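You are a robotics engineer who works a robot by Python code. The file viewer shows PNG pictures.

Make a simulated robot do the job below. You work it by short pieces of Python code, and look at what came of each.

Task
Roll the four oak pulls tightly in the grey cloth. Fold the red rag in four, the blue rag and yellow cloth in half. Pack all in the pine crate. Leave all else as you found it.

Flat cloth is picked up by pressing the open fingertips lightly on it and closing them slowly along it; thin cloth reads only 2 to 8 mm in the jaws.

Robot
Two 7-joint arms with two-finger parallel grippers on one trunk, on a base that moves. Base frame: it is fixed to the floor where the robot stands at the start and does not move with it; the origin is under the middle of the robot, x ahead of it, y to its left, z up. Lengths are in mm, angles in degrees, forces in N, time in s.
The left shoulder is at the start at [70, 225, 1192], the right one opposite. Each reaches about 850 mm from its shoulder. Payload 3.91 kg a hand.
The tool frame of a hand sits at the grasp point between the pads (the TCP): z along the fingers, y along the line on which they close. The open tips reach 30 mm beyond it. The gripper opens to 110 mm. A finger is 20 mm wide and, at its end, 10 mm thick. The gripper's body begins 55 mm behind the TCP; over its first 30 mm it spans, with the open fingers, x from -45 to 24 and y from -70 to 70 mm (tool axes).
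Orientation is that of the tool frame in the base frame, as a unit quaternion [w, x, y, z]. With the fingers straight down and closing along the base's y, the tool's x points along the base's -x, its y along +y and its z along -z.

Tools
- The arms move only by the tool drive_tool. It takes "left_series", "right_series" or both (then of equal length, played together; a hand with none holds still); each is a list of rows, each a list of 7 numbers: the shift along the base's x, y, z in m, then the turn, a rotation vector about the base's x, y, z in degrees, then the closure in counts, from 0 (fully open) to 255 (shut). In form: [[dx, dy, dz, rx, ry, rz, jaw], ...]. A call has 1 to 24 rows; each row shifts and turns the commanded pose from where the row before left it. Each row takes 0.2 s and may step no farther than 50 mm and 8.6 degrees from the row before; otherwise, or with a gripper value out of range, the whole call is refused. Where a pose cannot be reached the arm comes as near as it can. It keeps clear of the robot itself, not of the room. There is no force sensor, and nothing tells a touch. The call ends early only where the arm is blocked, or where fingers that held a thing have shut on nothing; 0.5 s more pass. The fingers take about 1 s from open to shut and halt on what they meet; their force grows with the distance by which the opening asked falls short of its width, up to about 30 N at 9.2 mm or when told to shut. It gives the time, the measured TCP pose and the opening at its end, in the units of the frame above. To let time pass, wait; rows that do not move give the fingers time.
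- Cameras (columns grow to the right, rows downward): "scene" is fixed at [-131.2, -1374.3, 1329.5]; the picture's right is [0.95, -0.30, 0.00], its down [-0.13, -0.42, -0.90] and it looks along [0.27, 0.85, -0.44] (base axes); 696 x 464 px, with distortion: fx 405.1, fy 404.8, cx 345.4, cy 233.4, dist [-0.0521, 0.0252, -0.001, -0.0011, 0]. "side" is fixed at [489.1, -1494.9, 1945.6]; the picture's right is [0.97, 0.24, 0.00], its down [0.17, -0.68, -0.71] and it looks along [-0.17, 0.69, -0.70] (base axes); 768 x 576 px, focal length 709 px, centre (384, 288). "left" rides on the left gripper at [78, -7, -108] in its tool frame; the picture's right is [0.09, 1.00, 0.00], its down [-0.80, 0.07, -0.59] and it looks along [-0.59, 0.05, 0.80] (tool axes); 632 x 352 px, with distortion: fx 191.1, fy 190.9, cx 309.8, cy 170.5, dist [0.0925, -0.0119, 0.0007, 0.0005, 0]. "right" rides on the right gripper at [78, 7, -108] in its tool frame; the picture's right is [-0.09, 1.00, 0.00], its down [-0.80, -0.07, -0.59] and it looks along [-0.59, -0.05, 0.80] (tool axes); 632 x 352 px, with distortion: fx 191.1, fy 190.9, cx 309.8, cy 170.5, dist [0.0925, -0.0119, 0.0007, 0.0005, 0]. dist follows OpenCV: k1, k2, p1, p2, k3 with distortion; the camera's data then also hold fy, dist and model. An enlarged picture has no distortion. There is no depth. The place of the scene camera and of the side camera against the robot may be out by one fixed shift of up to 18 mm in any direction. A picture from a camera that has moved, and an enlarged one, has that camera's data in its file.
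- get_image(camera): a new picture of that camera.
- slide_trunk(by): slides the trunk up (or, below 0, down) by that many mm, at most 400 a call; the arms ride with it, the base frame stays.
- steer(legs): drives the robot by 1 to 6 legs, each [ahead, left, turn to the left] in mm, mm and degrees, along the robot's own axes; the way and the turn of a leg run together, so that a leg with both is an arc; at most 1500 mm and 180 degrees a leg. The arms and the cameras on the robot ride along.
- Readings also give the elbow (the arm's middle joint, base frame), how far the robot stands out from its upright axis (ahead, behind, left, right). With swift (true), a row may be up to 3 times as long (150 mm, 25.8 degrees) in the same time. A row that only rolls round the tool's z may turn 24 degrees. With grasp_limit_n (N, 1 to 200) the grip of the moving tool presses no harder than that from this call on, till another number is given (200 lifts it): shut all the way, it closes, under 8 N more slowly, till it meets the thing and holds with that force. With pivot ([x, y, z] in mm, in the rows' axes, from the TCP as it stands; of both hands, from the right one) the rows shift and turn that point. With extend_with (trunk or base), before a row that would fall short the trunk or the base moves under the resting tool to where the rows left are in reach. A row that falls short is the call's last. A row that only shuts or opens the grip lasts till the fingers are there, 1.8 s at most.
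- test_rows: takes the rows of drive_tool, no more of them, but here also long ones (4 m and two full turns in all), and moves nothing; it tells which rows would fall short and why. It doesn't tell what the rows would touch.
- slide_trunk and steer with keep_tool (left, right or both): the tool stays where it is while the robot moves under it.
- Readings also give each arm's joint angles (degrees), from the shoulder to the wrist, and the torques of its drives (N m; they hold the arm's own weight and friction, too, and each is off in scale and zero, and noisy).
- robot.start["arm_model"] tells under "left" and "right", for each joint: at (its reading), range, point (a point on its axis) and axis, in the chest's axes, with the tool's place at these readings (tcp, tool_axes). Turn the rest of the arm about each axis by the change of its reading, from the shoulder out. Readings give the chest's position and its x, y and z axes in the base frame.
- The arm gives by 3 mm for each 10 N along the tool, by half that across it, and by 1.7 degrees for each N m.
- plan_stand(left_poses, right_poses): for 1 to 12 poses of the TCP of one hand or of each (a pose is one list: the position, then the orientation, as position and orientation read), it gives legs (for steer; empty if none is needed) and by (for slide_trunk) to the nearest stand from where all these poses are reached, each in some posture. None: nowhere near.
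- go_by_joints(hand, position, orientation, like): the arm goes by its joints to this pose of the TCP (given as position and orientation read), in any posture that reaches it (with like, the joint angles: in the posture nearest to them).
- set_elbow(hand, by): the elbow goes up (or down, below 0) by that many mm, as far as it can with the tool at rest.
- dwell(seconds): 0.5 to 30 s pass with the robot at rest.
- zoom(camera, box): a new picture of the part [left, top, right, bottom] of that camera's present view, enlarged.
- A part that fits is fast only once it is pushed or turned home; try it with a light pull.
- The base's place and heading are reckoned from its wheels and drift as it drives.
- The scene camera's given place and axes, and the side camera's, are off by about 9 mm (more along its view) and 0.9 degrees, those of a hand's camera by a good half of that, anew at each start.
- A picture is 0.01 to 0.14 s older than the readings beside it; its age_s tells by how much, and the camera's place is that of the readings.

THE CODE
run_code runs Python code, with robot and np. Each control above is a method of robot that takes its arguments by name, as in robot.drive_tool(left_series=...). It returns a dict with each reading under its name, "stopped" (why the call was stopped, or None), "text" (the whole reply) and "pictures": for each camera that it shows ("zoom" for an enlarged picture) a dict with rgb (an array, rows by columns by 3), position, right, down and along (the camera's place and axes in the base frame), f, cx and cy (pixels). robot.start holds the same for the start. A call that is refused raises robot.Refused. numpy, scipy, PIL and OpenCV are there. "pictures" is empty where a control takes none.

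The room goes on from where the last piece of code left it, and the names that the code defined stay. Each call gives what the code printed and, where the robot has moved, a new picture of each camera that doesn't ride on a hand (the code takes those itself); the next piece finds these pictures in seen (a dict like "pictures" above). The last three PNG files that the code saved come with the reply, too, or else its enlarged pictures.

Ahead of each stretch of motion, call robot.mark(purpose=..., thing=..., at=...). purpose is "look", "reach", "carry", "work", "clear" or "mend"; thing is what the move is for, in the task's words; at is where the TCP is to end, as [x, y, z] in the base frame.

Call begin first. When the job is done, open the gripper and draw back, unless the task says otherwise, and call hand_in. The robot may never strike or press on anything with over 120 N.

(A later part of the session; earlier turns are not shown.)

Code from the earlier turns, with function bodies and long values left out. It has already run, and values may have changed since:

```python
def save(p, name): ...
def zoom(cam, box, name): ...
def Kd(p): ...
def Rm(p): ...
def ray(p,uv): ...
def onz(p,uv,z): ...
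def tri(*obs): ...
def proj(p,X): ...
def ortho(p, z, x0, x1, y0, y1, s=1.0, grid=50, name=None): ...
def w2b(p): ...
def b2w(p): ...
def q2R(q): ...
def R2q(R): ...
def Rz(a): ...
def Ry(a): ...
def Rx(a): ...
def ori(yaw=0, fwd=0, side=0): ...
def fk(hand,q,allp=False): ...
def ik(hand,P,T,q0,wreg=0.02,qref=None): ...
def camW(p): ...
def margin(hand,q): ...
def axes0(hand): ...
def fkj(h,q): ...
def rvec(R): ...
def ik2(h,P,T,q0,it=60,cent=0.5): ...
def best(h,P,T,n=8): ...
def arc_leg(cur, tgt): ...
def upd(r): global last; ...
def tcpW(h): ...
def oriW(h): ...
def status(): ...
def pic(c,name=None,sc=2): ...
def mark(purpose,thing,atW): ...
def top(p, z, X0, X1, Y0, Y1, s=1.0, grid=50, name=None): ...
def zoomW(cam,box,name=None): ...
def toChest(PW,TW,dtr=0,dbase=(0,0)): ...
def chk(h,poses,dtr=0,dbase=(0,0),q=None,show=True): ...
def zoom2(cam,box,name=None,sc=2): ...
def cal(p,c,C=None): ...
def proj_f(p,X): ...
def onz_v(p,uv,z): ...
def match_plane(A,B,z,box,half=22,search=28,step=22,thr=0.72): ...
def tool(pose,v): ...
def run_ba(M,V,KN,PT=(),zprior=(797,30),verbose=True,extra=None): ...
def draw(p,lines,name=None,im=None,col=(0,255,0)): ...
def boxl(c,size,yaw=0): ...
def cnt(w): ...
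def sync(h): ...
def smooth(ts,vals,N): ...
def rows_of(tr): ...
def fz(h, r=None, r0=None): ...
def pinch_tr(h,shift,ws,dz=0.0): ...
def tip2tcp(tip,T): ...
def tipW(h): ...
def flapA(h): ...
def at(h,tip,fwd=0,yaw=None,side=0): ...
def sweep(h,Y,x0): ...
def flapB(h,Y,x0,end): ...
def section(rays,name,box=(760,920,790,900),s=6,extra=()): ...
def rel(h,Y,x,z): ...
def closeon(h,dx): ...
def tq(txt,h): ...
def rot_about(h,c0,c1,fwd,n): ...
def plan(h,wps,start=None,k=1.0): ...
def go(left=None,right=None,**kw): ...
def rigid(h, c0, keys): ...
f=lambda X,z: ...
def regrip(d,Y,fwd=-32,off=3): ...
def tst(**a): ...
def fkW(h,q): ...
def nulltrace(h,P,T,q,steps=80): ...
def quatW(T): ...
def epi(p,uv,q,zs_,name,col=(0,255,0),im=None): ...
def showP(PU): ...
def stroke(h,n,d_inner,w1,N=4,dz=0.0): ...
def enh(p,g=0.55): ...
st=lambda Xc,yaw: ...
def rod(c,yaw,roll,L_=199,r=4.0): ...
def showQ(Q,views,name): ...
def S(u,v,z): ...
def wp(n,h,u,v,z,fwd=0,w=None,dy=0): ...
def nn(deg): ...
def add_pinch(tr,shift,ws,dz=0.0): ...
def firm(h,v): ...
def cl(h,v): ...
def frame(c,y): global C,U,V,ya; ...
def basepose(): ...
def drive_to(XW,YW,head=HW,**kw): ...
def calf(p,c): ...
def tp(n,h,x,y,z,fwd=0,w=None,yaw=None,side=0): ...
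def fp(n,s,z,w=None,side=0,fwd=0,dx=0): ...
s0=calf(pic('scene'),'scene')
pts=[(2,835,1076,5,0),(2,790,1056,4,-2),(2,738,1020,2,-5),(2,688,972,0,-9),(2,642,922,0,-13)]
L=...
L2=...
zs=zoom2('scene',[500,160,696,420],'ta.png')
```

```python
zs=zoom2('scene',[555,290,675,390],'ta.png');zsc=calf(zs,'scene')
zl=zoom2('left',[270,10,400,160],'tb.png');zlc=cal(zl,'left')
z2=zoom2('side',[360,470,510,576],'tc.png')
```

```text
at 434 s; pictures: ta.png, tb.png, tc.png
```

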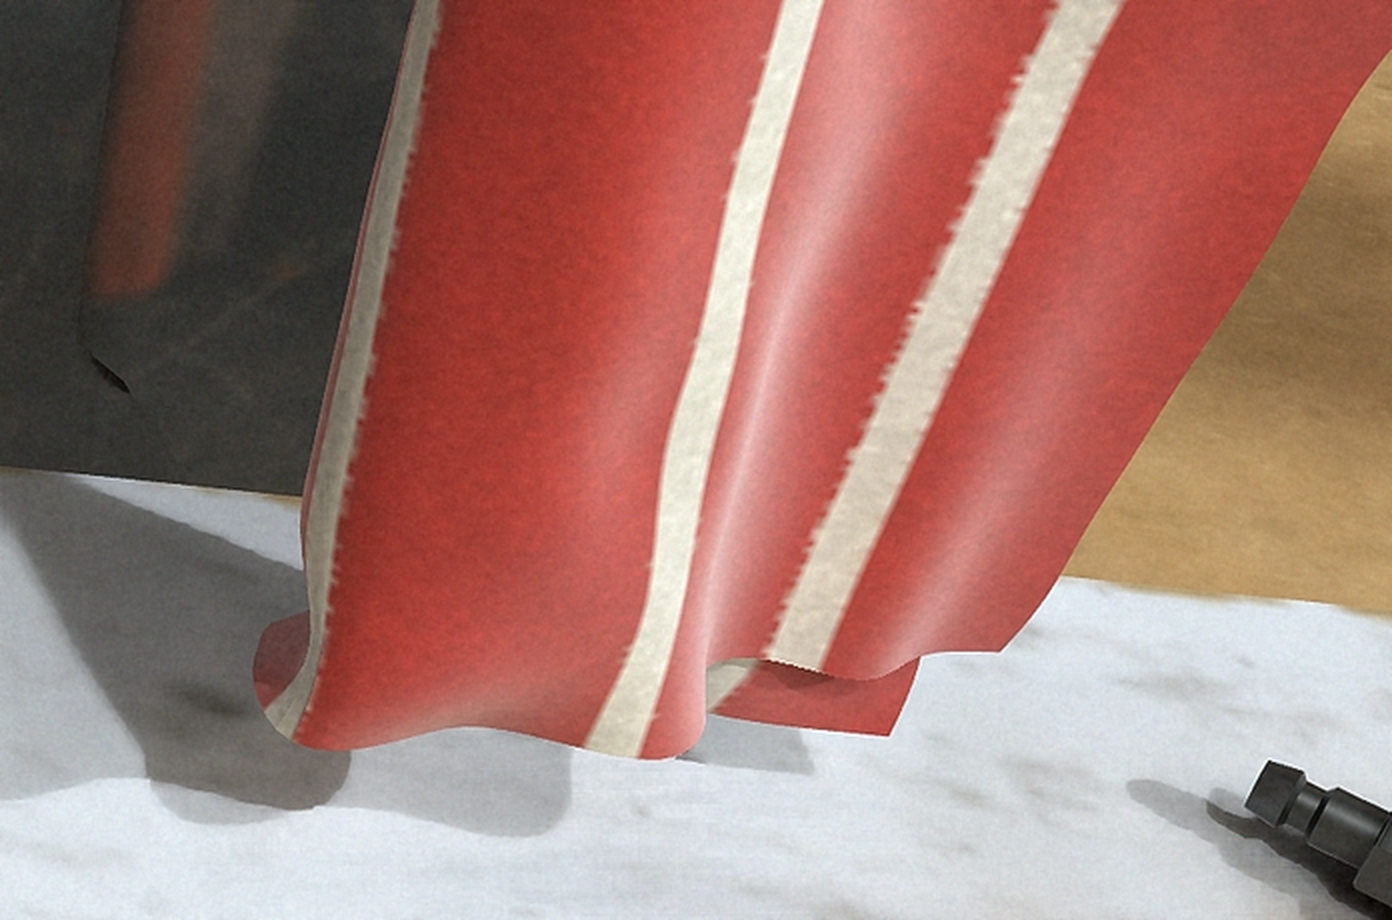

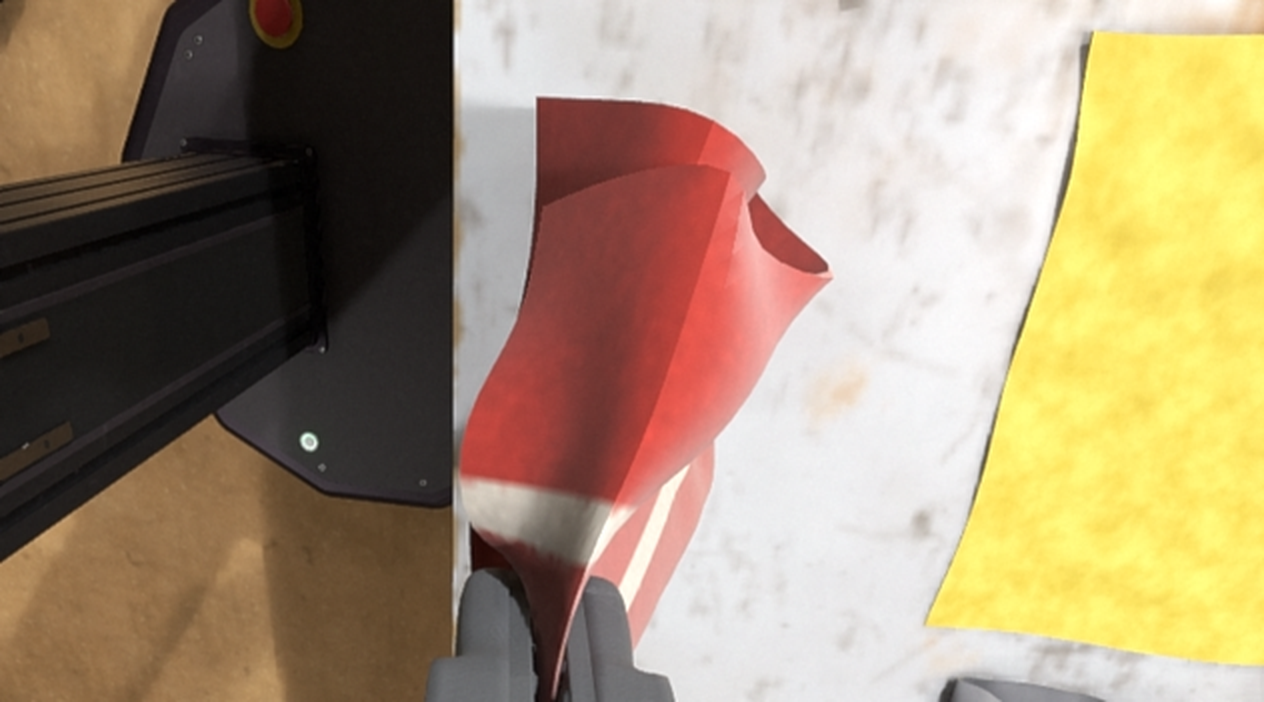

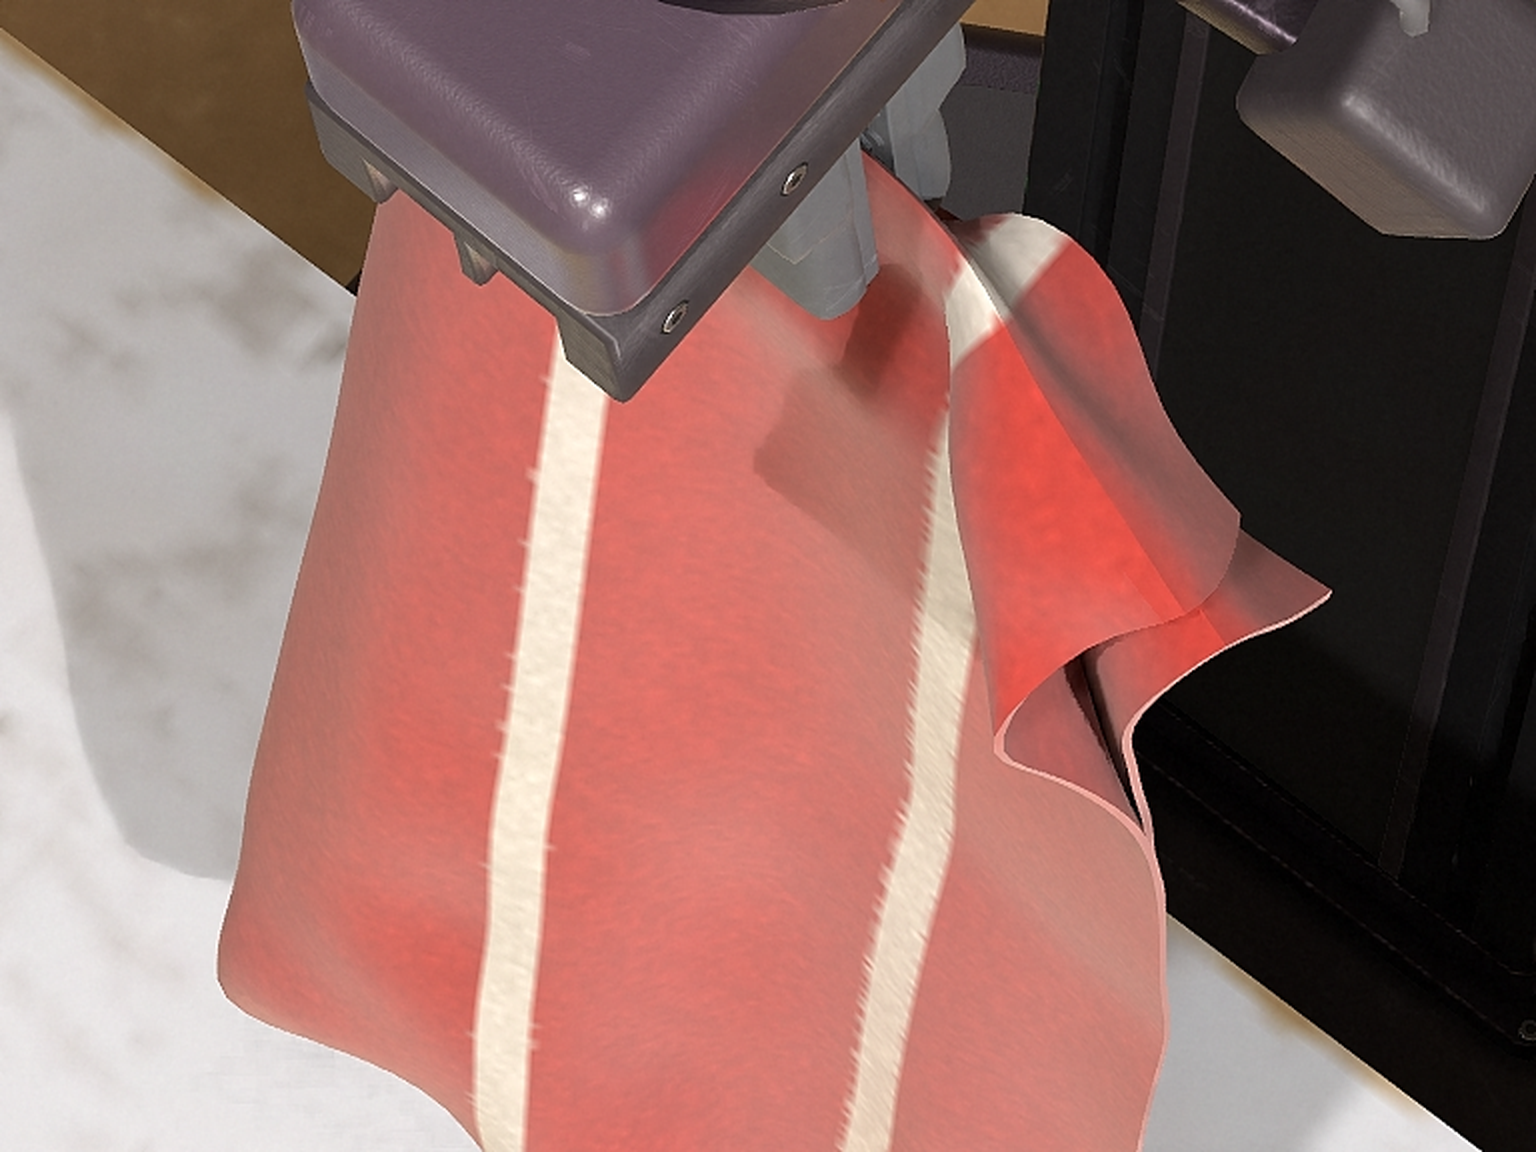

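```python
L=[tp(3,'left',640,845,1108,-28,0.4,-90),tp(2,'left',606,838,1075,-35,0.4,-90),tp(2,'left',606,832,1000,-37,0.4,-90),tp(3,'left',680,828,992,-24,0.4,-90),tp(3,'left',775,825,972,-8,0.4,-90),tp(3,'left',862,825,925,6,0.4,-90)]
print(tst(left=L))
mark('work','red rag',L[-1][1])
r=go(left=L)
zs=zoom2('scene',[500,250,696,464],'ta.png')
pl=pic('left','tb.png')
z2=zoom2('side',[300,470,520,576],'tc.png')
```

```text
every row is in reach
left t 437.9 [858.2 822.9 954.6] off [-0.6 -2.1 -0.2] rot [ 0.2 -0.1 -0.1] w 3.2 q [101, 18, -126, 107, -56, -5, 85] tq [16.68, 1.3, 8.46, -1.14, -0.02, -0.04, 0.09]
at 439 s; pictures: scene, side, ta.png, tb.png, tc.png
```

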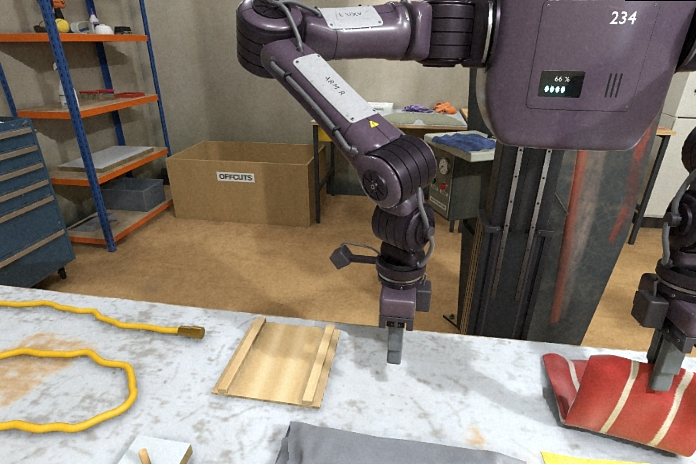

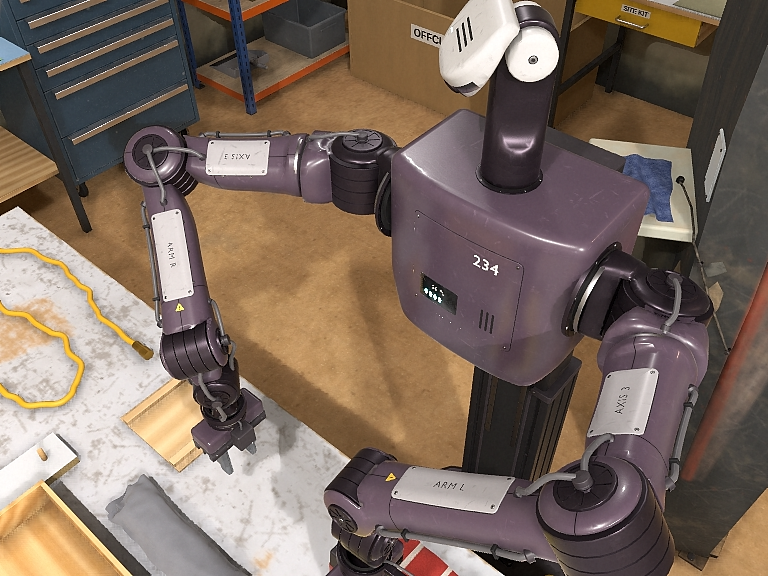

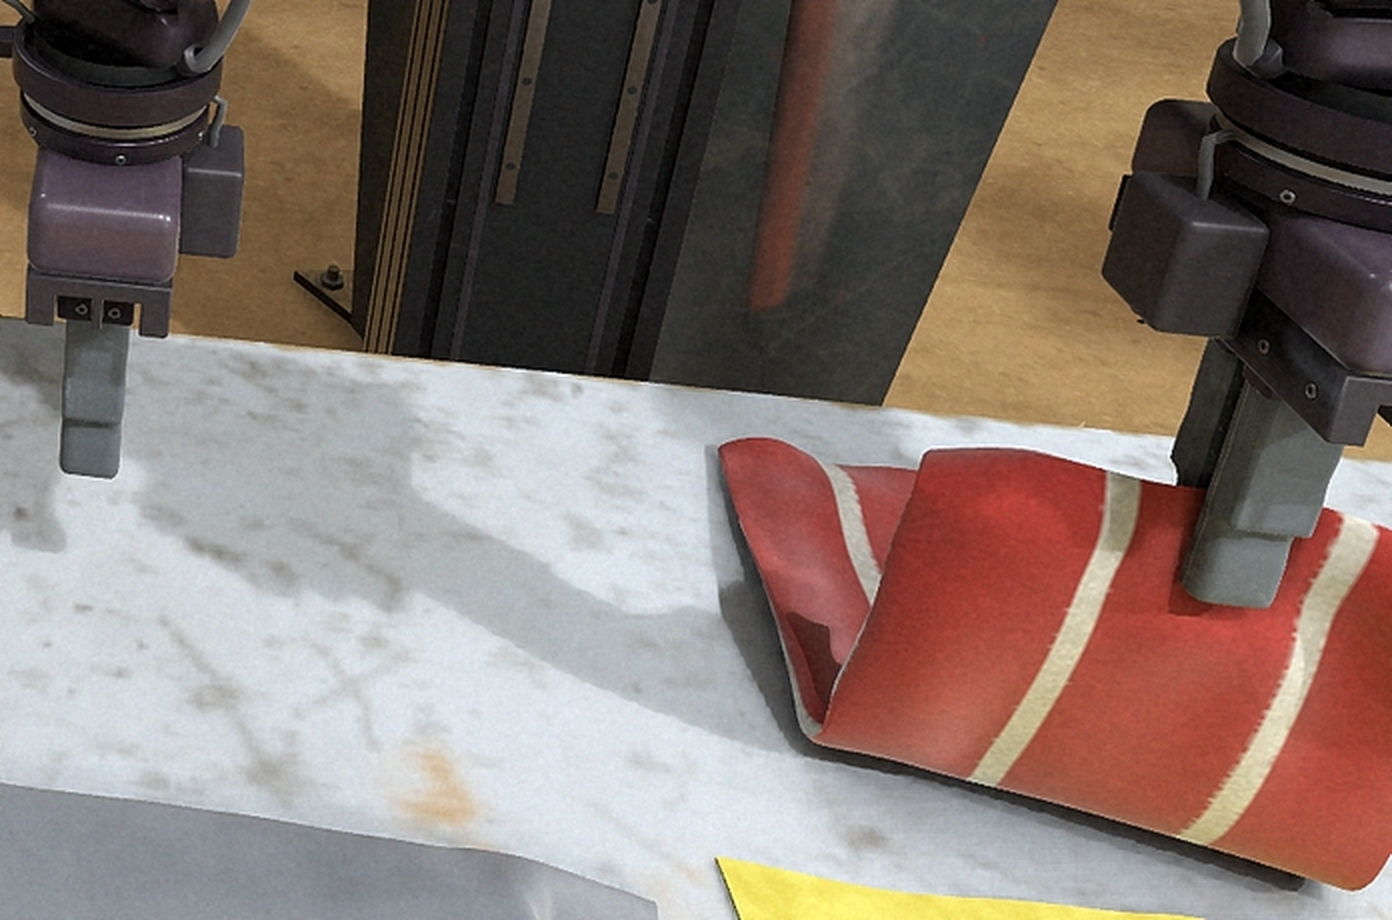

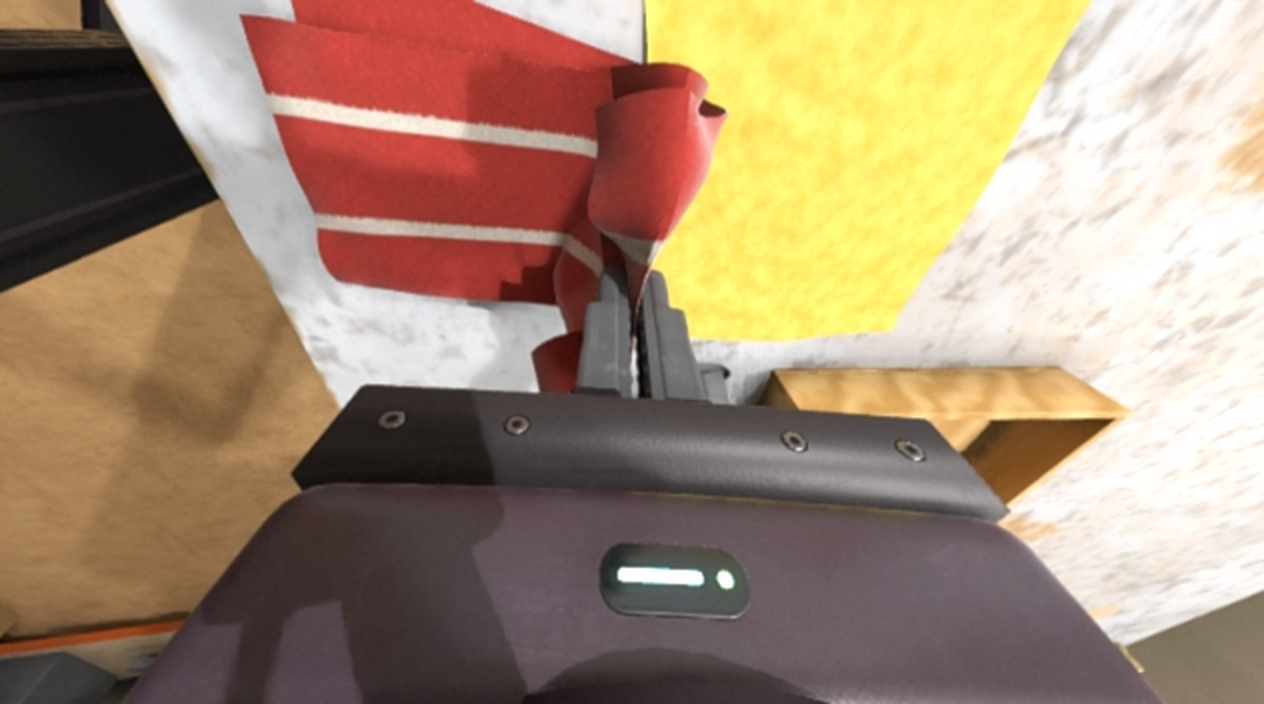

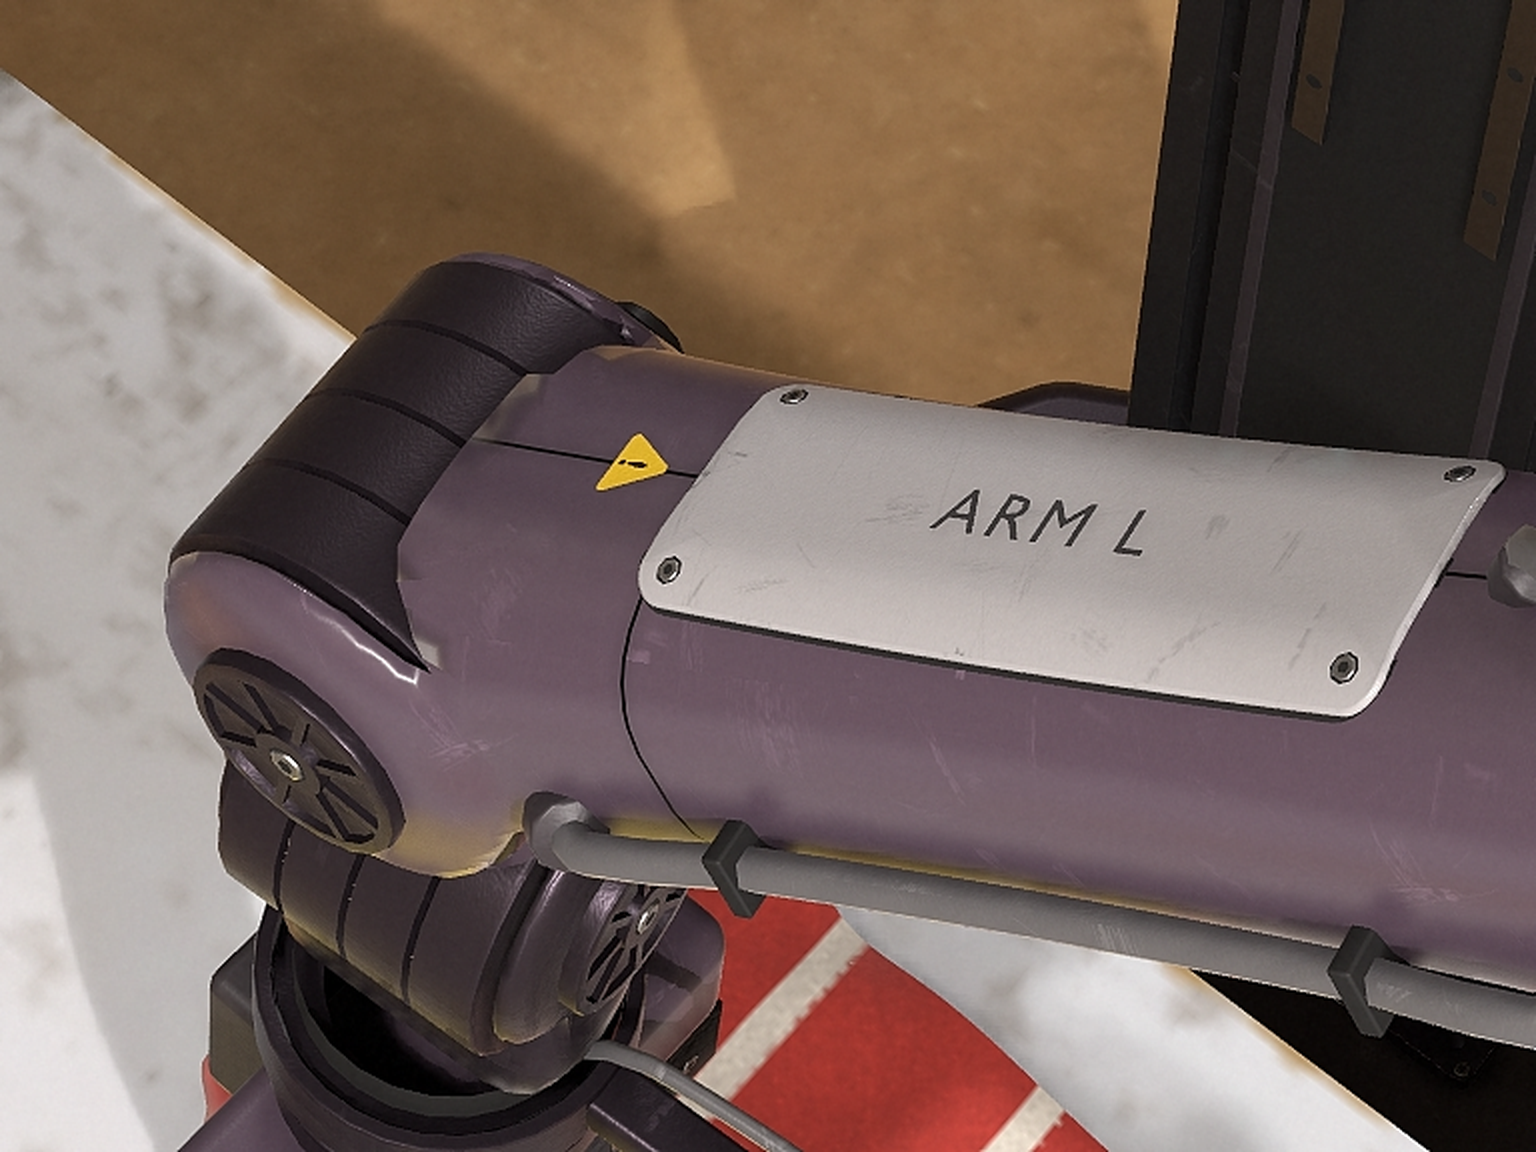

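```python
status()
pl=pic('left','l.png')
ps=pic('scene','s.png')
pd=pic('side','d.png')
```

```text
t 437.9 stopped None baseW [433.2 748.6] head -115.4 chest z 1332.6
left [858.2 822.9 954.6] z [ 0.106  0.003 -0.994] y [ 0.994 -0.001  0.106] w 3.2 q [101.4, 18.5, -126.0, 107.2, -55.7, -5.0, 85.4]
right [799.9 488.6 910.2] z [-0.001  0.006 -1.   ] y [-1.    -0.002  0.001] w 40.4 q [91.1, 59.6, -124.8, 115.3, -58.3, -13.3, 51.8]
at 439 s; pictures: l.png, s.png, d.png
```

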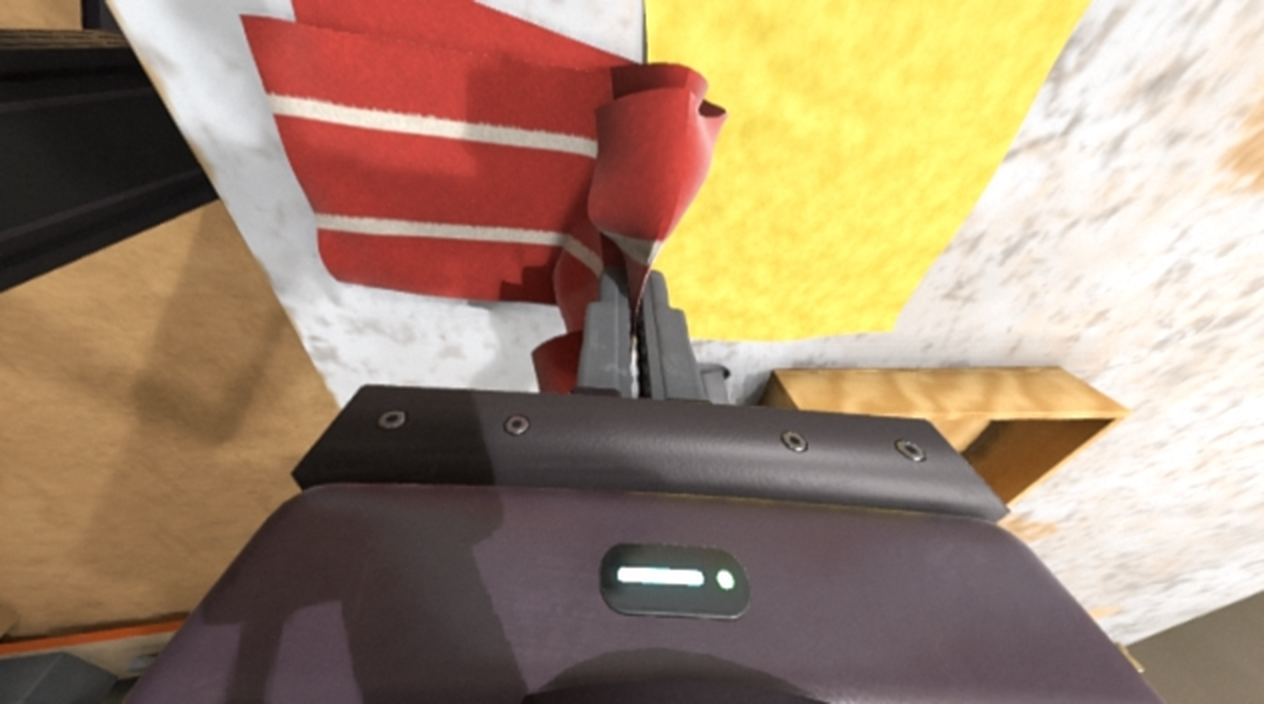

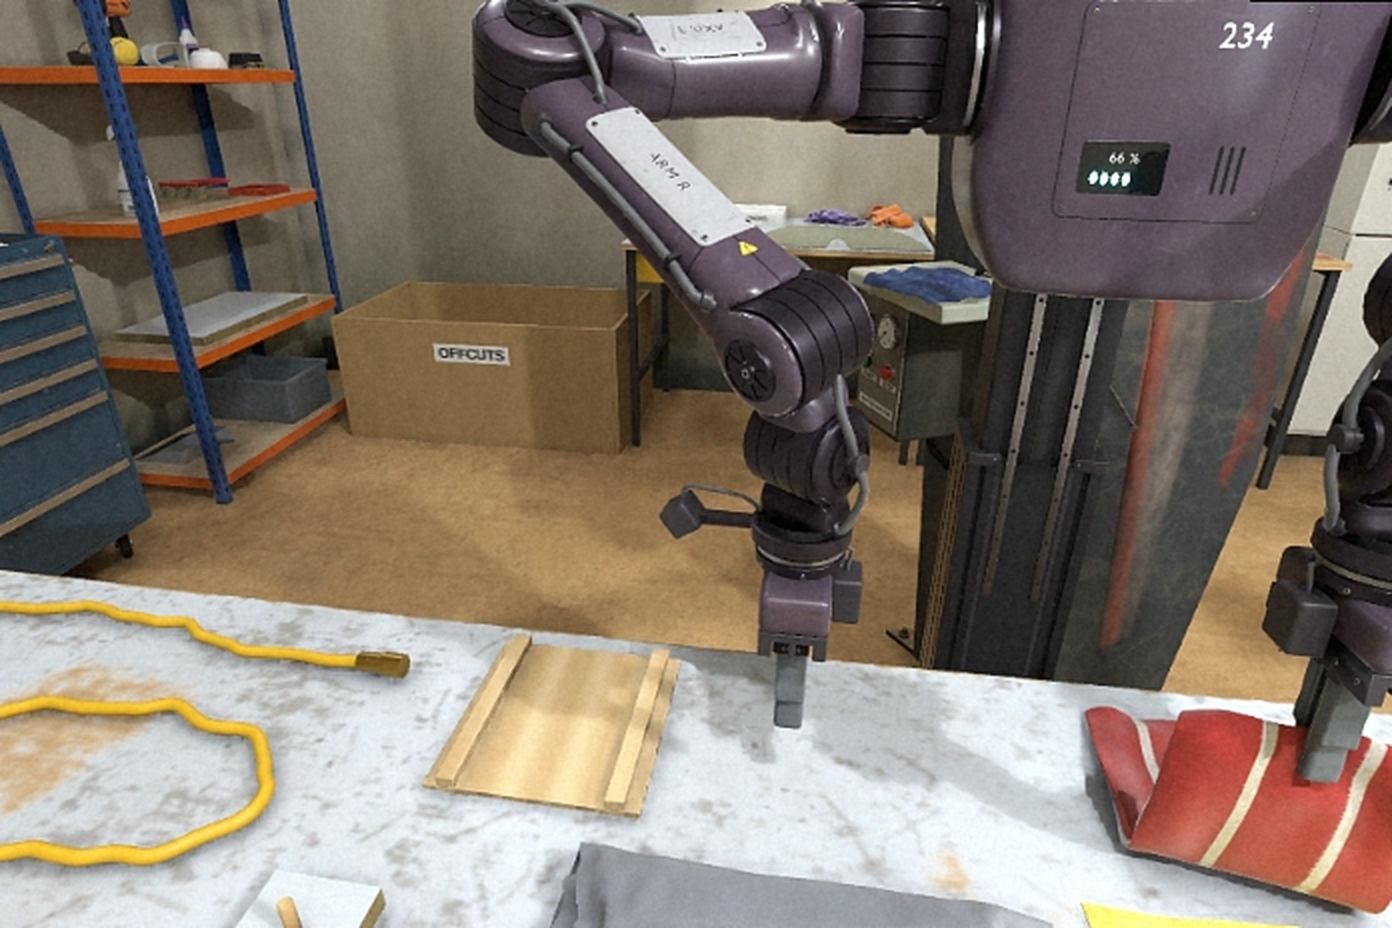

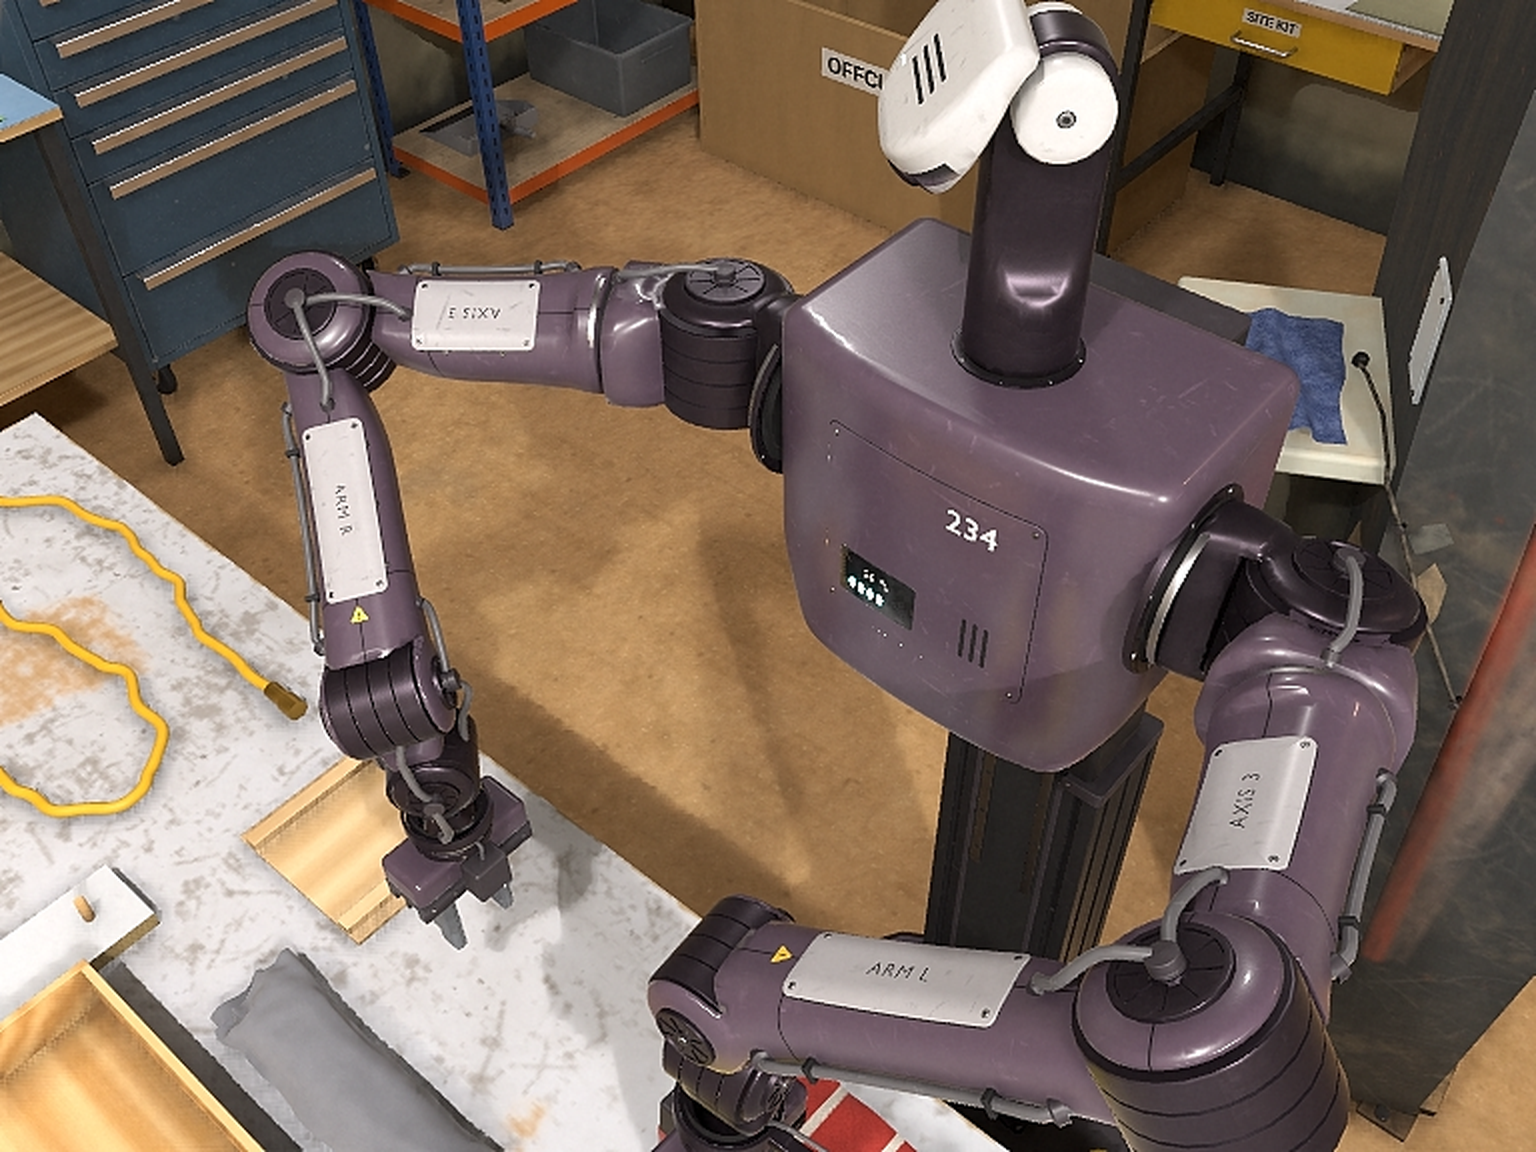

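```python
plc=cal(pl,'left')
top(plc,803,620,960,700,1000,s=3,grid=25,name='t.png')
z=zoom2('scene',[500,320,696,464],'z.png',sc=2)
z2=zoom2('side',[320,500,480,576],'z2.png',sc=2)
```

```text
at 439 s; pictures: t.png, z.png, z2.png
```

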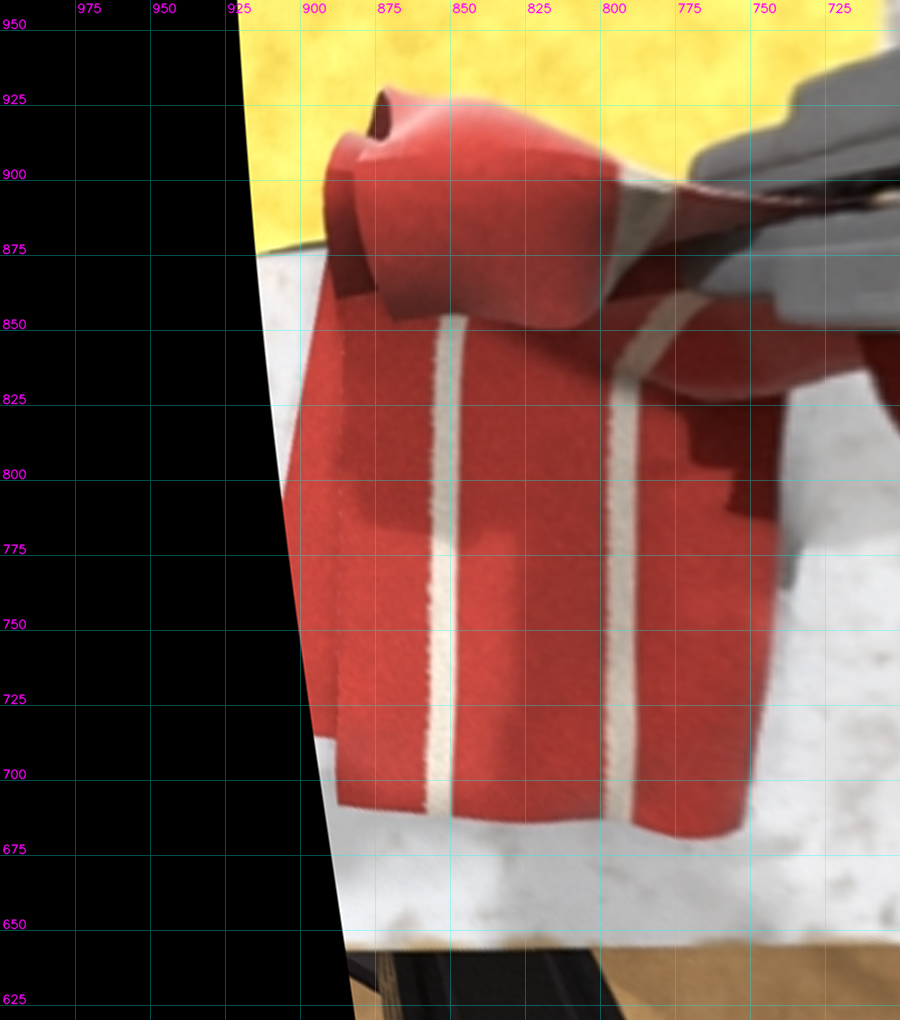

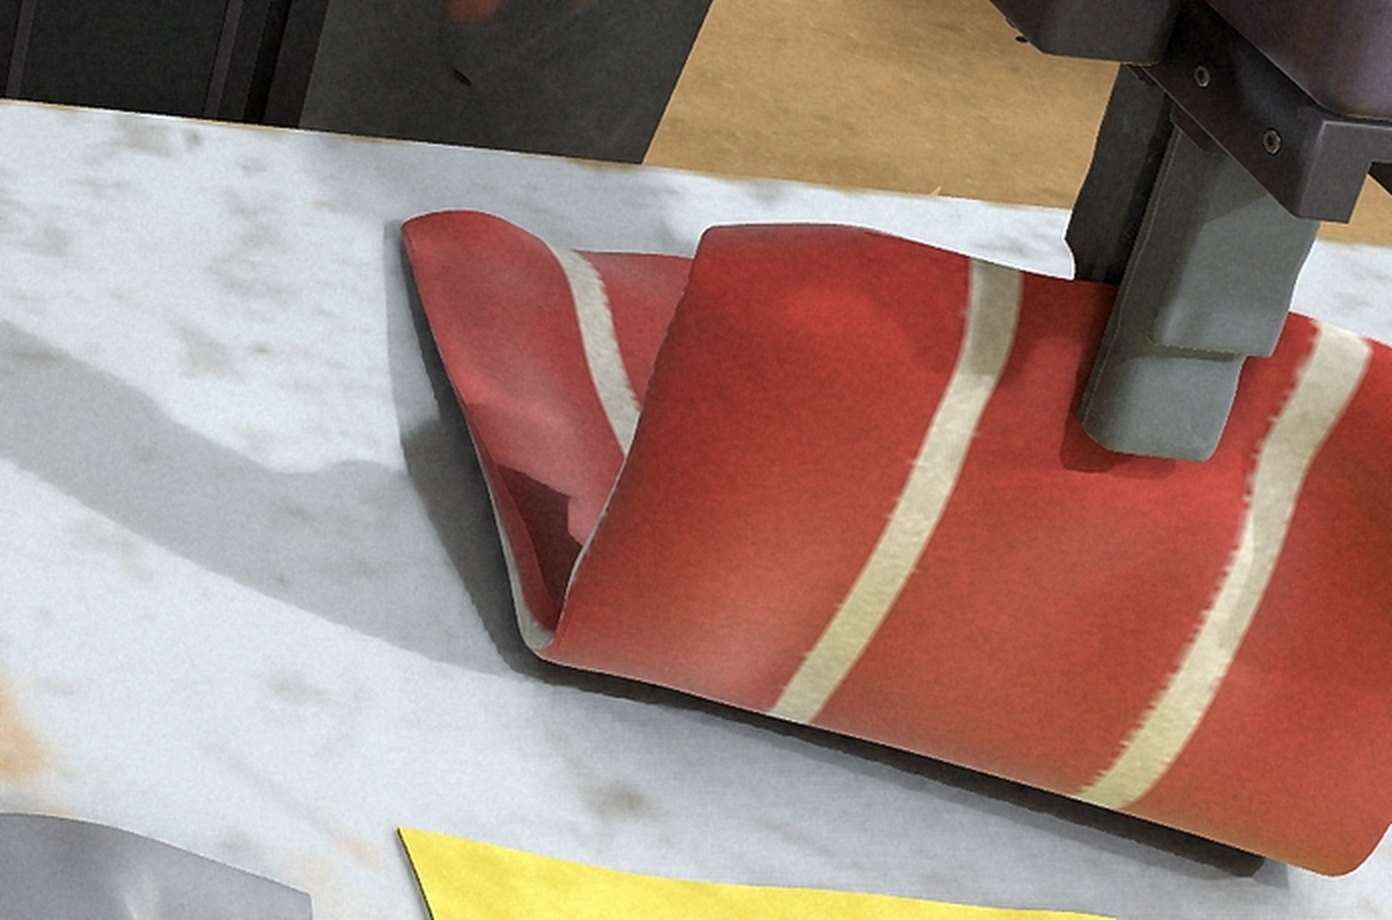

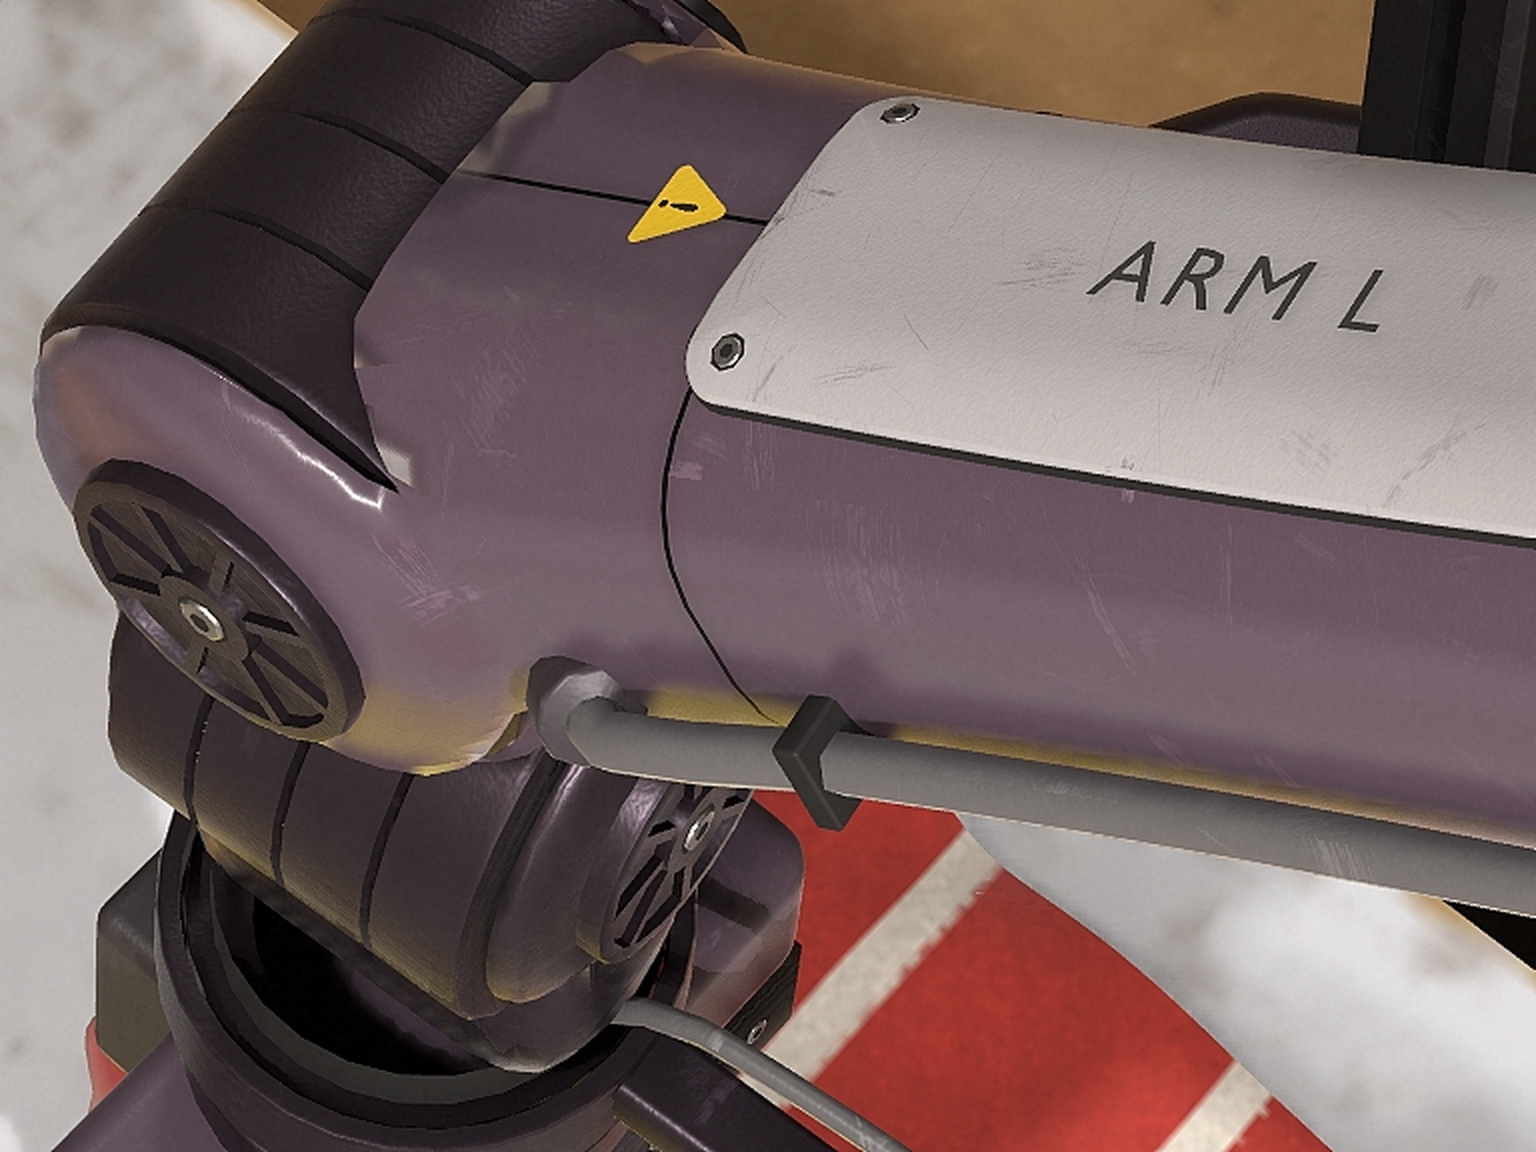

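```python
z2=zoom2('side',[380,500,520,576],'z2.png',sc=1)
pr=pic('right','r.png')
z3=zoom2('left',[60,0,420,200],'z3.png',sc=2)
print(plc['position'],plc['along'])
```

```text
[ 836.68809577  898.93790004 1062.09215735] [ 0.13918803 -0.59864965 -0.78871818]
at 439 s; pictures: z2.png, r.png, z3.png
```

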